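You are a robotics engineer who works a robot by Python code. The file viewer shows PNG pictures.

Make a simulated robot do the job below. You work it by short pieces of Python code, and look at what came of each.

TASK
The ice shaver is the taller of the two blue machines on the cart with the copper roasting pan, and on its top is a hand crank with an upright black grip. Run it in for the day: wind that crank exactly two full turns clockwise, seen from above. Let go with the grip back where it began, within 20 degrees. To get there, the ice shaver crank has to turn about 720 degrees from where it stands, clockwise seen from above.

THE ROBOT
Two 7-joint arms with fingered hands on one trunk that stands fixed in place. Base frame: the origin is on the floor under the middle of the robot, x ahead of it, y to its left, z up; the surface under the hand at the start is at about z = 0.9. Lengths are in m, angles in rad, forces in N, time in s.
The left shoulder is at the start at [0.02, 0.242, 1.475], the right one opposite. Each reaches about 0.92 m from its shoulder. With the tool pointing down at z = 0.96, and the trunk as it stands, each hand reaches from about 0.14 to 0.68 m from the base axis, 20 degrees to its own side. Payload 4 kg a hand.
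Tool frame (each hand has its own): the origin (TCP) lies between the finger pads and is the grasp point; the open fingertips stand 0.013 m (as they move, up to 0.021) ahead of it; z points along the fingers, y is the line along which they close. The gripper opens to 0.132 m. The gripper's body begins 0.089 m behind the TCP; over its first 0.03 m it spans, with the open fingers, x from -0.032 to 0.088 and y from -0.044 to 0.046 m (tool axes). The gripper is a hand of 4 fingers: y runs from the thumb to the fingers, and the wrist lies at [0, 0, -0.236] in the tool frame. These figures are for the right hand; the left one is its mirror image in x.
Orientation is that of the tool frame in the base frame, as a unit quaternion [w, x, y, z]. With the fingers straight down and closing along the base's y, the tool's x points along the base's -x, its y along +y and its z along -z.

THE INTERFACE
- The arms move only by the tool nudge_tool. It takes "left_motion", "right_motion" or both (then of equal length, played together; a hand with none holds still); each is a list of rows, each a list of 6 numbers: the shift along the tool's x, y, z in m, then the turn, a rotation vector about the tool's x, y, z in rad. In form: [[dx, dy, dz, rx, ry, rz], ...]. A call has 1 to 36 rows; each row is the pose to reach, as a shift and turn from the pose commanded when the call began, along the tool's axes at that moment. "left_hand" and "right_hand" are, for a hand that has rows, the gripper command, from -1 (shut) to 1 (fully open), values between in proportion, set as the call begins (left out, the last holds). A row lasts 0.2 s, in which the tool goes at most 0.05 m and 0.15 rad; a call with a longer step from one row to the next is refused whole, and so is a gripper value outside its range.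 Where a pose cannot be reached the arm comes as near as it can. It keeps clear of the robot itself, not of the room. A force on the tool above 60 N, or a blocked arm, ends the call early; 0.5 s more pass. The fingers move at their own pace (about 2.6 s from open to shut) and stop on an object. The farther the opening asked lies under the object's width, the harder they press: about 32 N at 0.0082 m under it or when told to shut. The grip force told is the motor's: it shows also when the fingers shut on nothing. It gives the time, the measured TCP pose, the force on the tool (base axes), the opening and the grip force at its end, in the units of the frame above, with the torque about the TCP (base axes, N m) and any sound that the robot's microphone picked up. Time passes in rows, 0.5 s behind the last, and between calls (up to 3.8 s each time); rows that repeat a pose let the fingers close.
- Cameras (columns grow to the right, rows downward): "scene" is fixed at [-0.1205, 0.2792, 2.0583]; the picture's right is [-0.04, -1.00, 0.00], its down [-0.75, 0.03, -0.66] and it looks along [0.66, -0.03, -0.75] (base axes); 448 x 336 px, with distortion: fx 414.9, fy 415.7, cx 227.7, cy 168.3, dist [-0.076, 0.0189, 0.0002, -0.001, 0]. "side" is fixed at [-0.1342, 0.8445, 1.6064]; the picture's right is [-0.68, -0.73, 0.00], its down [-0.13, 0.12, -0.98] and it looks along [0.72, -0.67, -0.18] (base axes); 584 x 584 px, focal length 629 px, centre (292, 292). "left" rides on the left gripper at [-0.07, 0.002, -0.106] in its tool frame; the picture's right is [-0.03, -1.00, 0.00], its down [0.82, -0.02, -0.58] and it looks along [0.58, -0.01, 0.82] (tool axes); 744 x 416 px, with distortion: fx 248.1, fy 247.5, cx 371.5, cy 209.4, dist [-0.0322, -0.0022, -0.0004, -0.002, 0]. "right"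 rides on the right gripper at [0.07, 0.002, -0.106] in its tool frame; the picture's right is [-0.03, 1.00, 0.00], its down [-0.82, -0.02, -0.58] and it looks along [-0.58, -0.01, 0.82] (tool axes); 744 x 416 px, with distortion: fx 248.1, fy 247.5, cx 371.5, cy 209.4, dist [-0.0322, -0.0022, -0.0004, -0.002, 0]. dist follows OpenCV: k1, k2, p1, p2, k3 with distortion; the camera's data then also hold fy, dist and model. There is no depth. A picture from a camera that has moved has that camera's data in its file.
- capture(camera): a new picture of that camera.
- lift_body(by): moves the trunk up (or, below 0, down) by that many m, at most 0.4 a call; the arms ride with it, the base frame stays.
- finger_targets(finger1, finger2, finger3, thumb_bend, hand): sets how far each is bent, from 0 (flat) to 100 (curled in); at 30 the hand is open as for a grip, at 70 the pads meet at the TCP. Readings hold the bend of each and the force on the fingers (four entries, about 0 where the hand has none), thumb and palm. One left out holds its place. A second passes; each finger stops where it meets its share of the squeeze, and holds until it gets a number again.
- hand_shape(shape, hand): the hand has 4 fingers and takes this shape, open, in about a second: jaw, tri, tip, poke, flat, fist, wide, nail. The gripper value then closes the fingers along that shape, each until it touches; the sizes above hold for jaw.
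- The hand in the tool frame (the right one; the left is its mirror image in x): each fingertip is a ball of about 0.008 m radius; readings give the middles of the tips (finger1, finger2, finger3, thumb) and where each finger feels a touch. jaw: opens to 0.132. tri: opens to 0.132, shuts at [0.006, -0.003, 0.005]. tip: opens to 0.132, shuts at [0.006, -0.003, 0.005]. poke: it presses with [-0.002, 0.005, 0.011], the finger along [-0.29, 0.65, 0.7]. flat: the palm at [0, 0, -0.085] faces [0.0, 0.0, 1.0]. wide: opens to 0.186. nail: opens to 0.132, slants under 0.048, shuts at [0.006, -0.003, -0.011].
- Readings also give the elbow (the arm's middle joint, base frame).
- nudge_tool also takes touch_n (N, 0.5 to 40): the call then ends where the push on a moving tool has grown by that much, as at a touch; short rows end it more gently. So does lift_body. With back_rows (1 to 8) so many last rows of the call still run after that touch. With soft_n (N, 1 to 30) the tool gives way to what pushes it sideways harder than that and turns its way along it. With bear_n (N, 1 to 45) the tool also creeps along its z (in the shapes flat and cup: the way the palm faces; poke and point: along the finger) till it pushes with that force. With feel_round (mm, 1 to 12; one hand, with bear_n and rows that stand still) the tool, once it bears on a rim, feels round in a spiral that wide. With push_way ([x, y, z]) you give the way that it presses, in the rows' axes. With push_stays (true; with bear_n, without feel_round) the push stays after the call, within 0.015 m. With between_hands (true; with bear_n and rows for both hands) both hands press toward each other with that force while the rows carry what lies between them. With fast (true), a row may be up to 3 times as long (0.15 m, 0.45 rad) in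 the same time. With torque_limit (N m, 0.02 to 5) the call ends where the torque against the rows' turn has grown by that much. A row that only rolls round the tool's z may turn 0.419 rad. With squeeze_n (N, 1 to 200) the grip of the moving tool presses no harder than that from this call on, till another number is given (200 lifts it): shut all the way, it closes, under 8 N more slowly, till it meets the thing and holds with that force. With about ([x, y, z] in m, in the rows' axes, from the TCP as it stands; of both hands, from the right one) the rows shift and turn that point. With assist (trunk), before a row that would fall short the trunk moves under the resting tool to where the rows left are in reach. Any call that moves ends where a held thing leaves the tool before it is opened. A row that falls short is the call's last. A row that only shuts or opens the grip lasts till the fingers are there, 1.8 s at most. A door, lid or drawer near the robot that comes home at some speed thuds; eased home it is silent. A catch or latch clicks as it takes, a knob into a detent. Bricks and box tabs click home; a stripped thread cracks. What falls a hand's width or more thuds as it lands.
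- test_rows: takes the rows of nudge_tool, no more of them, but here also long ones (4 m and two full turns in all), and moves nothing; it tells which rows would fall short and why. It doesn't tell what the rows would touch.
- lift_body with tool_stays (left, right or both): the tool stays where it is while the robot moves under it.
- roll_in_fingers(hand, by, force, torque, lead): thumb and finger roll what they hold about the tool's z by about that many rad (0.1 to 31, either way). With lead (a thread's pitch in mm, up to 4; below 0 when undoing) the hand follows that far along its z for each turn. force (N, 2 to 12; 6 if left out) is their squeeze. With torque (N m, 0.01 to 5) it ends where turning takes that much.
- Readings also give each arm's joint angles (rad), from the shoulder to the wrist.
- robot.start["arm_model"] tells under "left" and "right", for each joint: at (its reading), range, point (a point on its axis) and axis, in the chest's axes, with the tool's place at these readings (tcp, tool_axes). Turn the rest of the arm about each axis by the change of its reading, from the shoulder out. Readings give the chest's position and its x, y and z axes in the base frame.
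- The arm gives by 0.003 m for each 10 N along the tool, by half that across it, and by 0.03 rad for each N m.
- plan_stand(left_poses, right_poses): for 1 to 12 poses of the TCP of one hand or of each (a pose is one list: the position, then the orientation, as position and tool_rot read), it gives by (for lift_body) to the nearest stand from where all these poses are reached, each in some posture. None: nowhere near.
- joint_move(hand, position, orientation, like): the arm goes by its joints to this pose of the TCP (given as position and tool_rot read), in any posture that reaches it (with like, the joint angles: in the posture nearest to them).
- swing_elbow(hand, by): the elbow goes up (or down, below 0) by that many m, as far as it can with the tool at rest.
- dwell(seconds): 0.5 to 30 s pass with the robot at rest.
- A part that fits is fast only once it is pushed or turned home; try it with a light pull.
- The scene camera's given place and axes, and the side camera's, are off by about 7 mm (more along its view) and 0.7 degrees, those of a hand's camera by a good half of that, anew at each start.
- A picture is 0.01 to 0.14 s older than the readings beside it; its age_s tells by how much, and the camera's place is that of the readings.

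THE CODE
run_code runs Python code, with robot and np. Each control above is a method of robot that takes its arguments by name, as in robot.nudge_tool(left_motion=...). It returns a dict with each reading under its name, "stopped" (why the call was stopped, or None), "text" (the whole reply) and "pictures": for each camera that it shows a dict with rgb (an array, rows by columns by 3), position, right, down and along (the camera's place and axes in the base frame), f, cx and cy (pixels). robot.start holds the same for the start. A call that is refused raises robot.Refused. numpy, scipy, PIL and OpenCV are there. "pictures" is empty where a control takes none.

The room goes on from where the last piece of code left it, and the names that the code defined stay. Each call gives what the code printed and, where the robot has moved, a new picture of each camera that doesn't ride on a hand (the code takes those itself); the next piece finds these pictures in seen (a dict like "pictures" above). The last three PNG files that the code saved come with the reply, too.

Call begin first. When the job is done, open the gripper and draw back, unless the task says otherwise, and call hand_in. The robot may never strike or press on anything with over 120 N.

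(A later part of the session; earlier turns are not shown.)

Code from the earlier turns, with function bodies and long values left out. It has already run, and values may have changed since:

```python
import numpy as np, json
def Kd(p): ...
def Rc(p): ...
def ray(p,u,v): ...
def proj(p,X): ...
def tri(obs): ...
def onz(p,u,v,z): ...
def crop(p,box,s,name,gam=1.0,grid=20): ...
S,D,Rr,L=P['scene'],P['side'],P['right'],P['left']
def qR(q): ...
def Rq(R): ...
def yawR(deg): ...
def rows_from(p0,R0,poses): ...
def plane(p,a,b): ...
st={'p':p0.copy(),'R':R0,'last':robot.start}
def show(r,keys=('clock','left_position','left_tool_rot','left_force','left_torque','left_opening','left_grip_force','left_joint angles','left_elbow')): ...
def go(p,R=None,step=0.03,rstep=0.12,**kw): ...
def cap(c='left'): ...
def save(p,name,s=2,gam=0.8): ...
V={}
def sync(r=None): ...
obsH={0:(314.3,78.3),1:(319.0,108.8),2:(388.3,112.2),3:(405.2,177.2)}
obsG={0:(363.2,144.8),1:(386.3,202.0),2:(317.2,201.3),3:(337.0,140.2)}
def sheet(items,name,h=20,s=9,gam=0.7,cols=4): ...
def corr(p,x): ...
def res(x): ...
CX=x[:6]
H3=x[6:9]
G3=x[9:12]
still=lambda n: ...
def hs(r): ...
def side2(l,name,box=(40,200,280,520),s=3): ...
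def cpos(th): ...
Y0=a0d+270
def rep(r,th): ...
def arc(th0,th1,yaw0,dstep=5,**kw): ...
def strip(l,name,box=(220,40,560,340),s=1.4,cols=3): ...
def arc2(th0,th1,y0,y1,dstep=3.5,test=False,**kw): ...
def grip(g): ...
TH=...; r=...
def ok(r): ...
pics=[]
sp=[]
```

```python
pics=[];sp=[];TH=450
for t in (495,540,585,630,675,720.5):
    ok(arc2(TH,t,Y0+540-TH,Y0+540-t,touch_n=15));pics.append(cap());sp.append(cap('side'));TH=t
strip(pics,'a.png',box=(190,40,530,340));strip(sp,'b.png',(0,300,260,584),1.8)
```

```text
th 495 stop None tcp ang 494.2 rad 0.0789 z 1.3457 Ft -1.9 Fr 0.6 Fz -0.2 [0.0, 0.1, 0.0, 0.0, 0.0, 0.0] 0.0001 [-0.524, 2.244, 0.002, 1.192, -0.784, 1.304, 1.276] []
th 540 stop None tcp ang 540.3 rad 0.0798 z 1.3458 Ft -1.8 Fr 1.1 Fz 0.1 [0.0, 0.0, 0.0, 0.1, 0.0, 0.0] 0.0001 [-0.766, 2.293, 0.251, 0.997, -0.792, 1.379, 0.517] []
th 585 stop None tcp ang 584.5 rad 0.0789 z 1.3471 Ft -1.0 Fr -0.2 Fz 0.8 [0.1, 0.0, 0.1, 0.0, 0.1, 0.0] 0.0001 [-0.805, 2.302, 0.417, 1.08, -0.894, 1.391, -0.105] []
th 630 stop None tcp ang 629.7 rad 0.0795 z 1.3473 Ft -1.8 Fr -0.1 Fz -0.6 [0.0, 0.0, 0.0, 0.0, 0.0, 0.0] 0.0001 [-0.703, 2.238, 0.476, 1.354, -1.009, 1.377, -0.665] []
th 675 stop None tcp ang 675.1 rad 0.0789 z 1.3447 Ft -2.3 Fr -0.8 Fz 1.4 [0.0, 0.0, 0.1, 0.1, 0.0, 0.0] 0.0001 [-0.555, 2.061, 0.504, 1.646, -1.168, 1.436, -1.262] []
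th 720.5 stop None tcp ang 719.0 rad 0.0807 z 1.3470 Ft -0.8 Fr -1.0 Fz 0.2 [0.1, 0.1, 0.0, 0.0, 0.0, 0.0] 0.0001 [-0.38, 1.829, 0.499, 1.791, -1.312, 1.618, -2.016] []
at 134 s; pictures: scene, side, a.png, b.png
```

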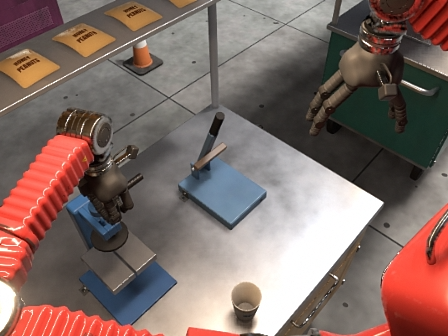

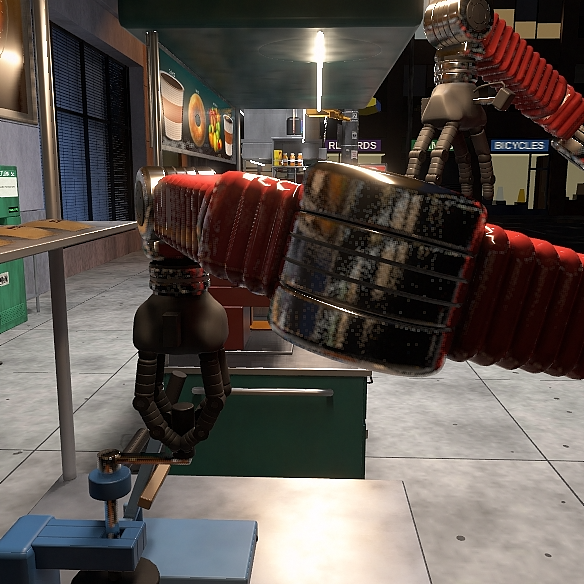

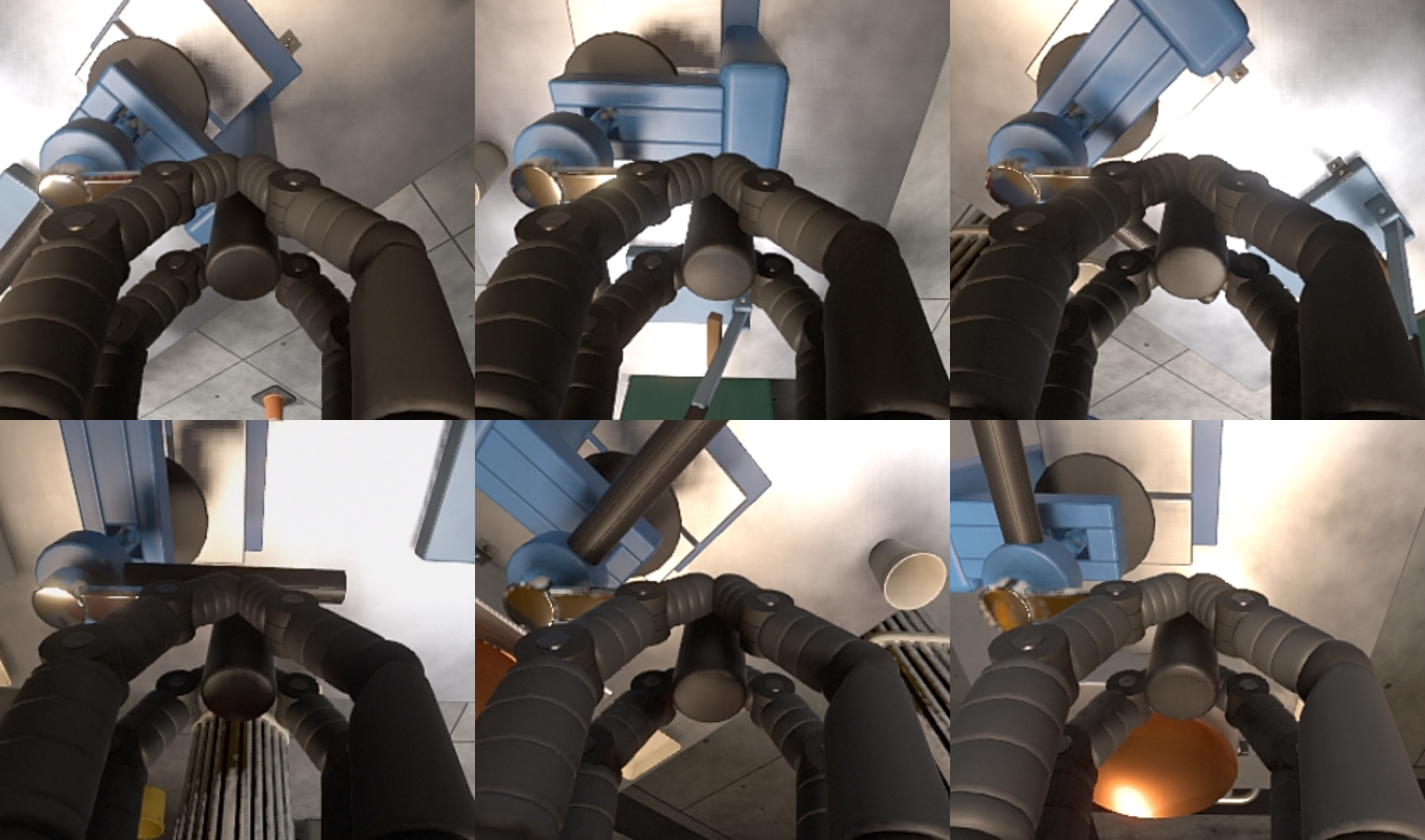

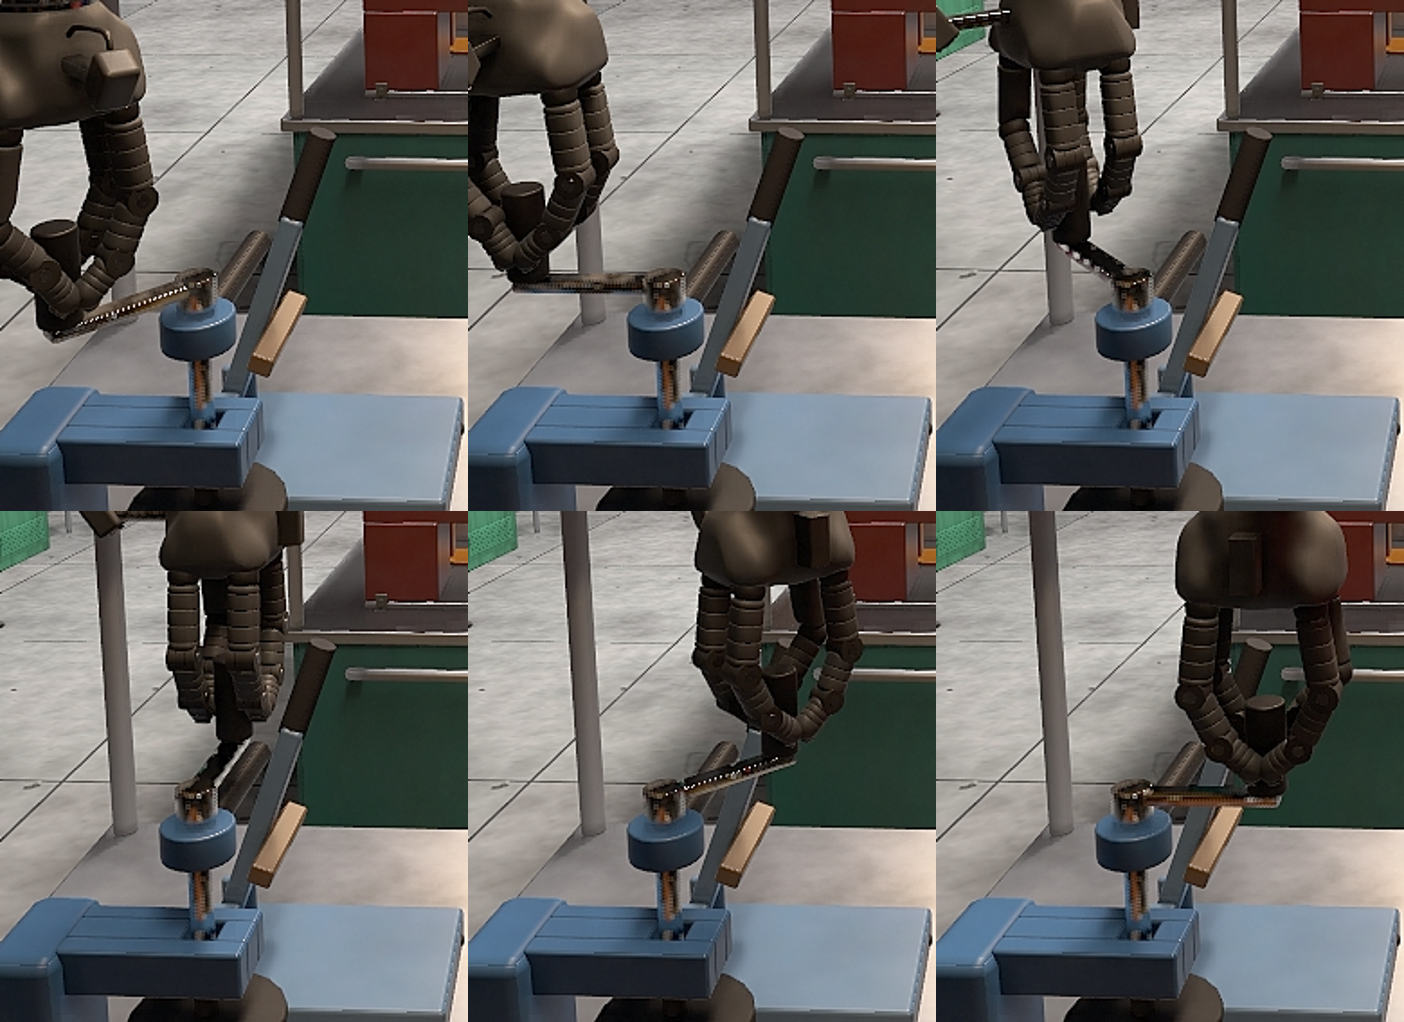

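```python
ok(arc2(720.5,722,Y0-180.5,Y0-182,touch_n=15))
r=robot.nudge_tool(left_motion=still(4),left_hand=0.0);r=robot.dwell(seconds=0.5);hs(r)
ok(go(st['p']+[0,0,0.085],step=0.012,touch_n=5))
r=robot.nudge_tool(left_motion=still(2),left_hand=1.0)
ok(go([0.44,0.52,1.43],yawR(0)))
robot.dwell(seconds=1)
e=cap();q=corr(e,CX);pg=proj(q,G3)[0];ph=proj(q,H3)[0];print(pg,ph)
sheet([(e,ph),(e,pg),(V[1],obsH[1]),(V[1],obsG[1])],'a.png');strip([V[1],e],'b.png',s=2)
```

```text
th 722 stop None tcp ang 720.6 rad 0.0795 z 1.3458 Ft -1.5 Fr -1.5 Fz 1.1 [0.0, 0.0, 0.0, 0.0, 0.0, 0.0] 0.0001 [-0.374, 1.822, 0.497, 1.792, -1.318, 1.625, -2.049] []
jaw 0.0656 0.1 [50.0, 50.0, 50.0, 50.0] [[-0.0187, 0.042, 0.0048], [0.0178, 0.0413, 0.0052], [0.019, -0.0412, 0.0058], [-0.0178, -0.041, 0.0048]] [0.0, 0.0, 0.0, 0.0, 0.0, 0.0]
stopped None {'clock': 140.8, 'left_position': [0.4003, 0.5031, 1.4323], 'left_tool_rot': [0.0, 0.396, 0.918, -0.002], 'left_force': [0.5, 0.5, 0.7], 'left_torque': [-0.01, 0.0, 0.01], 'left_opening': 0.0656, 'left_grip_force': 0.0, 'left_joint angles': [-0.291, 1.927, 0.548, 1.681, -1.197, 1.754, -2.091], 'left_elbow': [0.0862, 0.5709, 1.6005]}
stopped None {'clock': 144.5, 'left_position': [0.4381, 0.5187, 1.4299], 'left_tool_rot': [0.001, -0.002, 1.0, -0.001], 'left_force': [0.3, -0.4, 0.0], 'left_torque': [-0.03, 0.01, 0.0], 'left_opening': 0.1319, 'left_grip_force': 0.1, 'left_joint angles': [-0.391, 2.054, 0.501, 1.517, -1.131, 1.649, -1.391], 'left_elbow': [0.1115, 0.5503, 1.6238]}
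[385.26199428 200.98354508] [318.34655229 108.49388526]
at 145 s; pictures: scene, side, a.png, b.png
```

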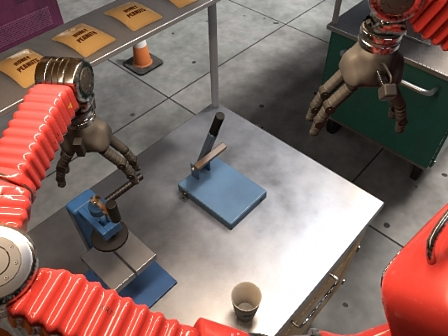

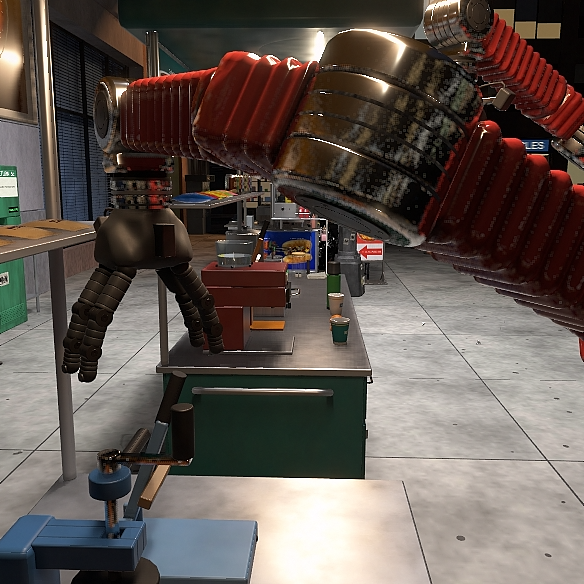

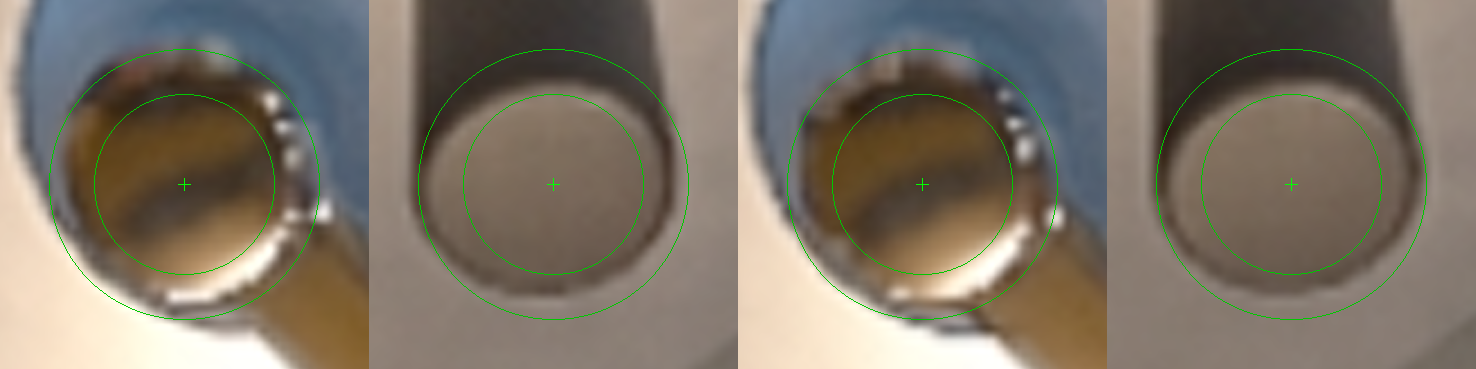

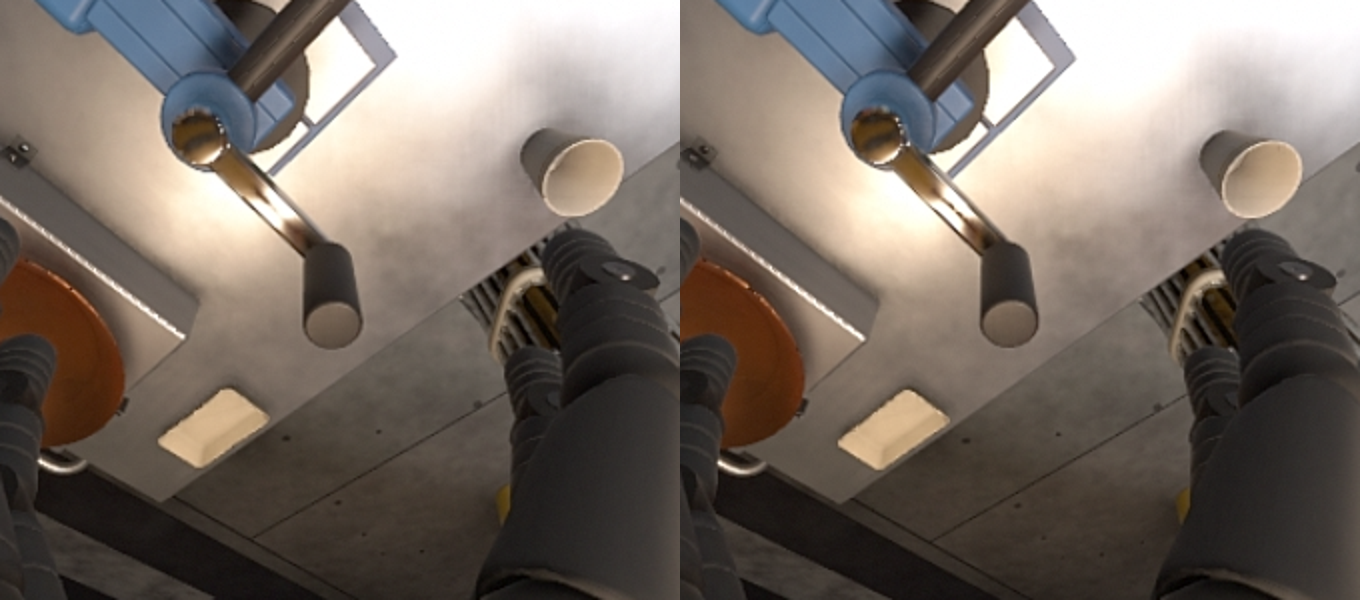

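```python
ok(go([0.42,0.50,1.53],yawR(0)))
ok(go([0.32,0.38,1.62],yawR(0)))
robot.dwell(seconds=2)
strip([S,cap('scene')],'a.png',(0,0,448,336),1.6);strip([D,cap('side')],'b.png',(0,330,300,584),2.4);strip([Rr,cap('right')],'c.png',(380,0,744,300),2)
```

```text
stopped None {'clock': 146.8, 'left_position': [0.4195, 0.4994, 1.5299], 'left_tool_rot': [0.002, -0.001, 1.0, 0.0], 'left_force': [0.1, -0.9, 0.3], 'left_torque': [-0.01, 0.02, 0.01], 'left_opening': 0.1319, 'left_grip_force': 0.0, 'left_joint angles': [-0.3, 2.159, 0.574, 1.417, -1.033, 1.831, -1.393], 'left_elbow': [0.1074, 0.5276, 1.6674]}
stopped None {'clock': 148.7, 'left_position': [0.3189, 0.3787, 1.6204], 'left_tool_rot': [-0.001, -0.001, 1.0, 0.002], 'left_force': [0.2, 0.3, 0.2], 'left_torque': [-0.02, -0.02, 0.0], 'left_opening': 0.1319, 'left_grip_force': 0.0, 'left_joint angles': [0.026, 2.316, 0.545, 1.662, -0.716, 1.92, -1.112], 'left_elbow': [0.0414, 0.4918, 1.7287]}
at 151 s; pictures: scene, side, a.png, b.png, c.png
```

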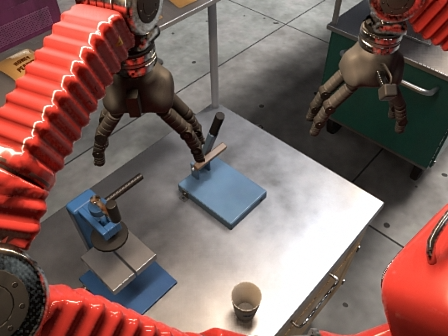

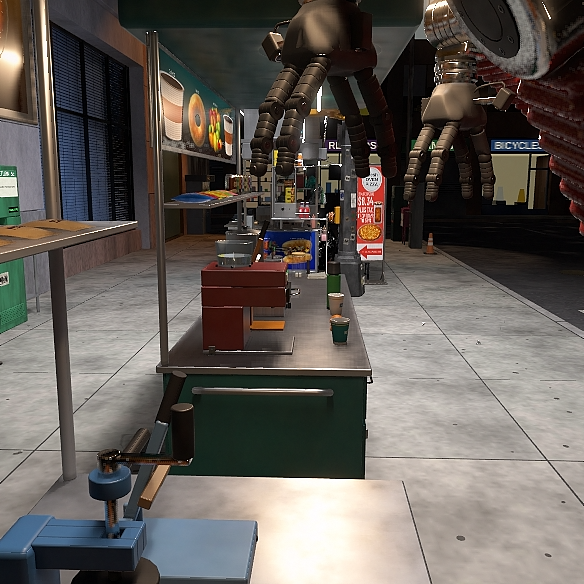

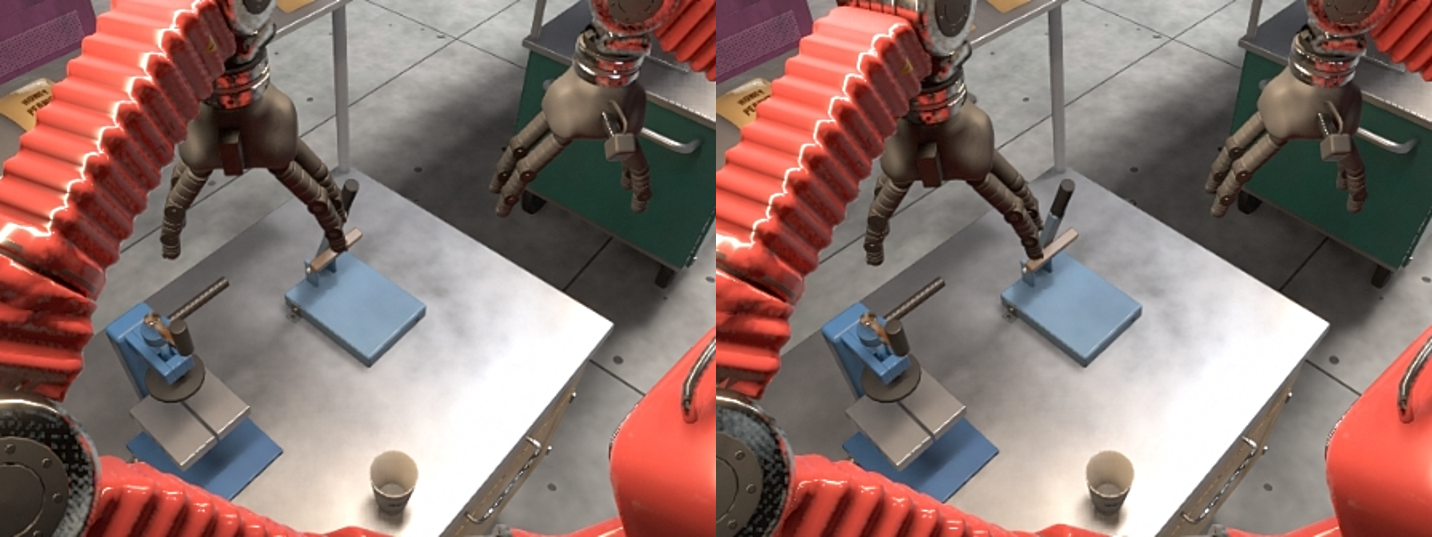

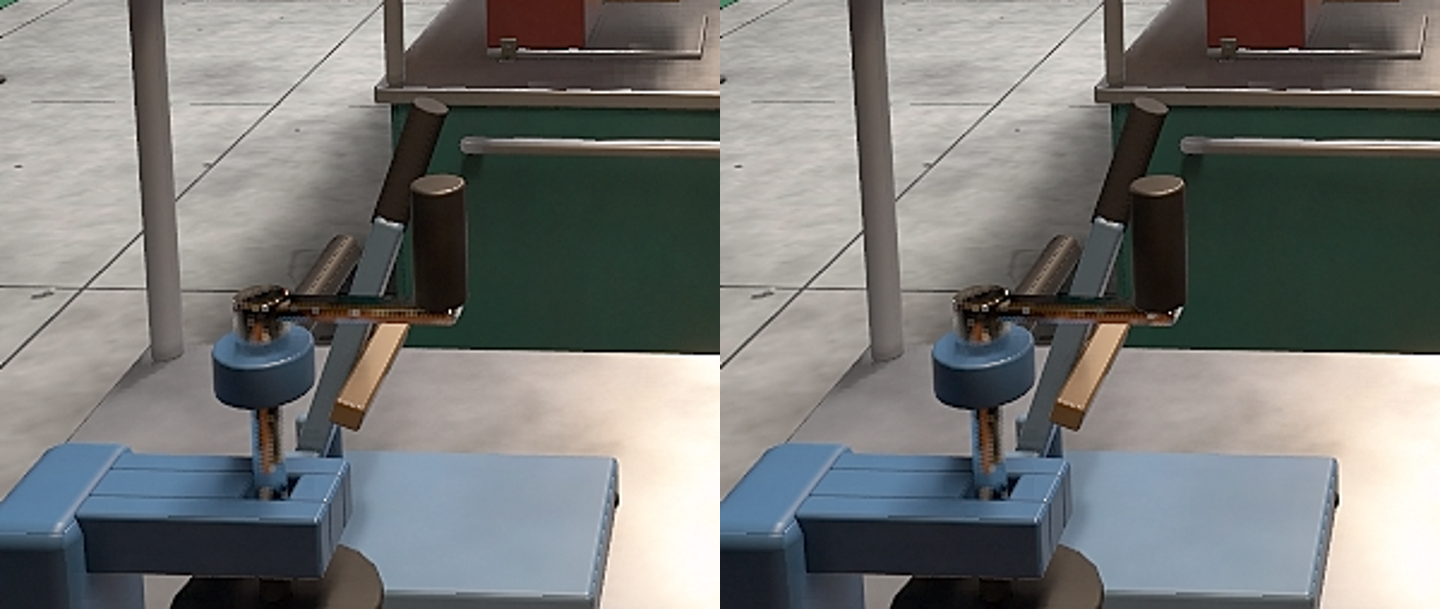

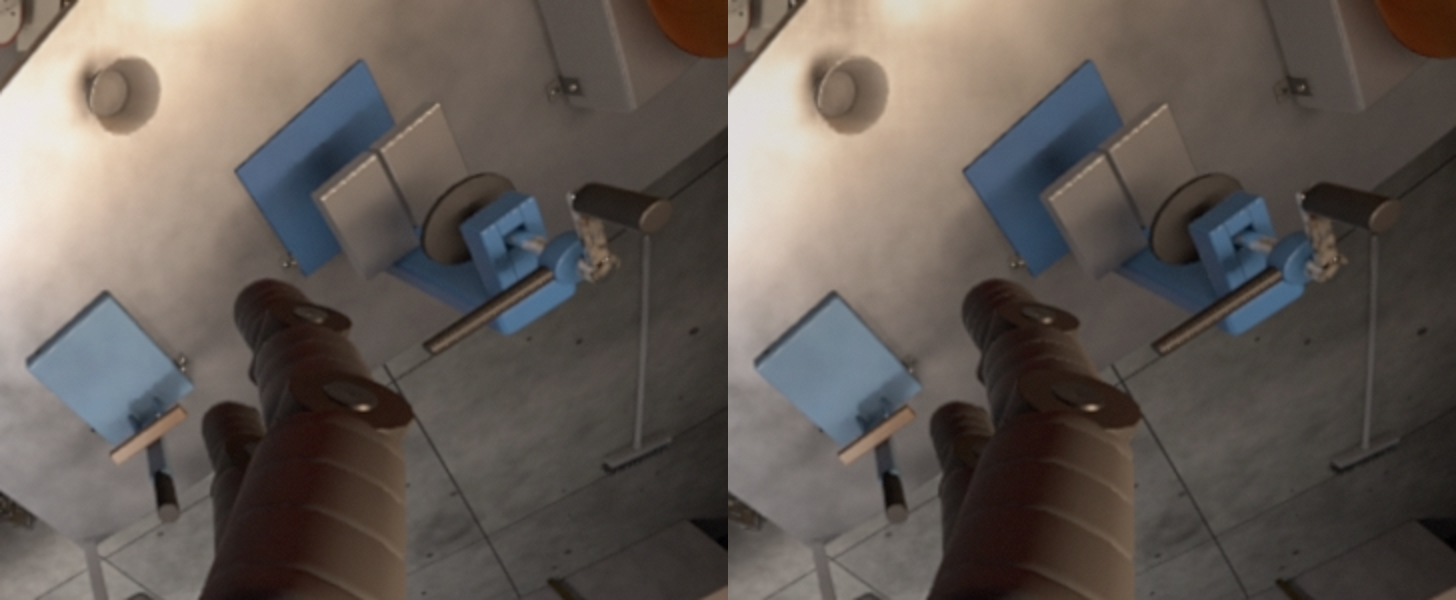

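Request:
hand_in()

```text
Handed in.
```

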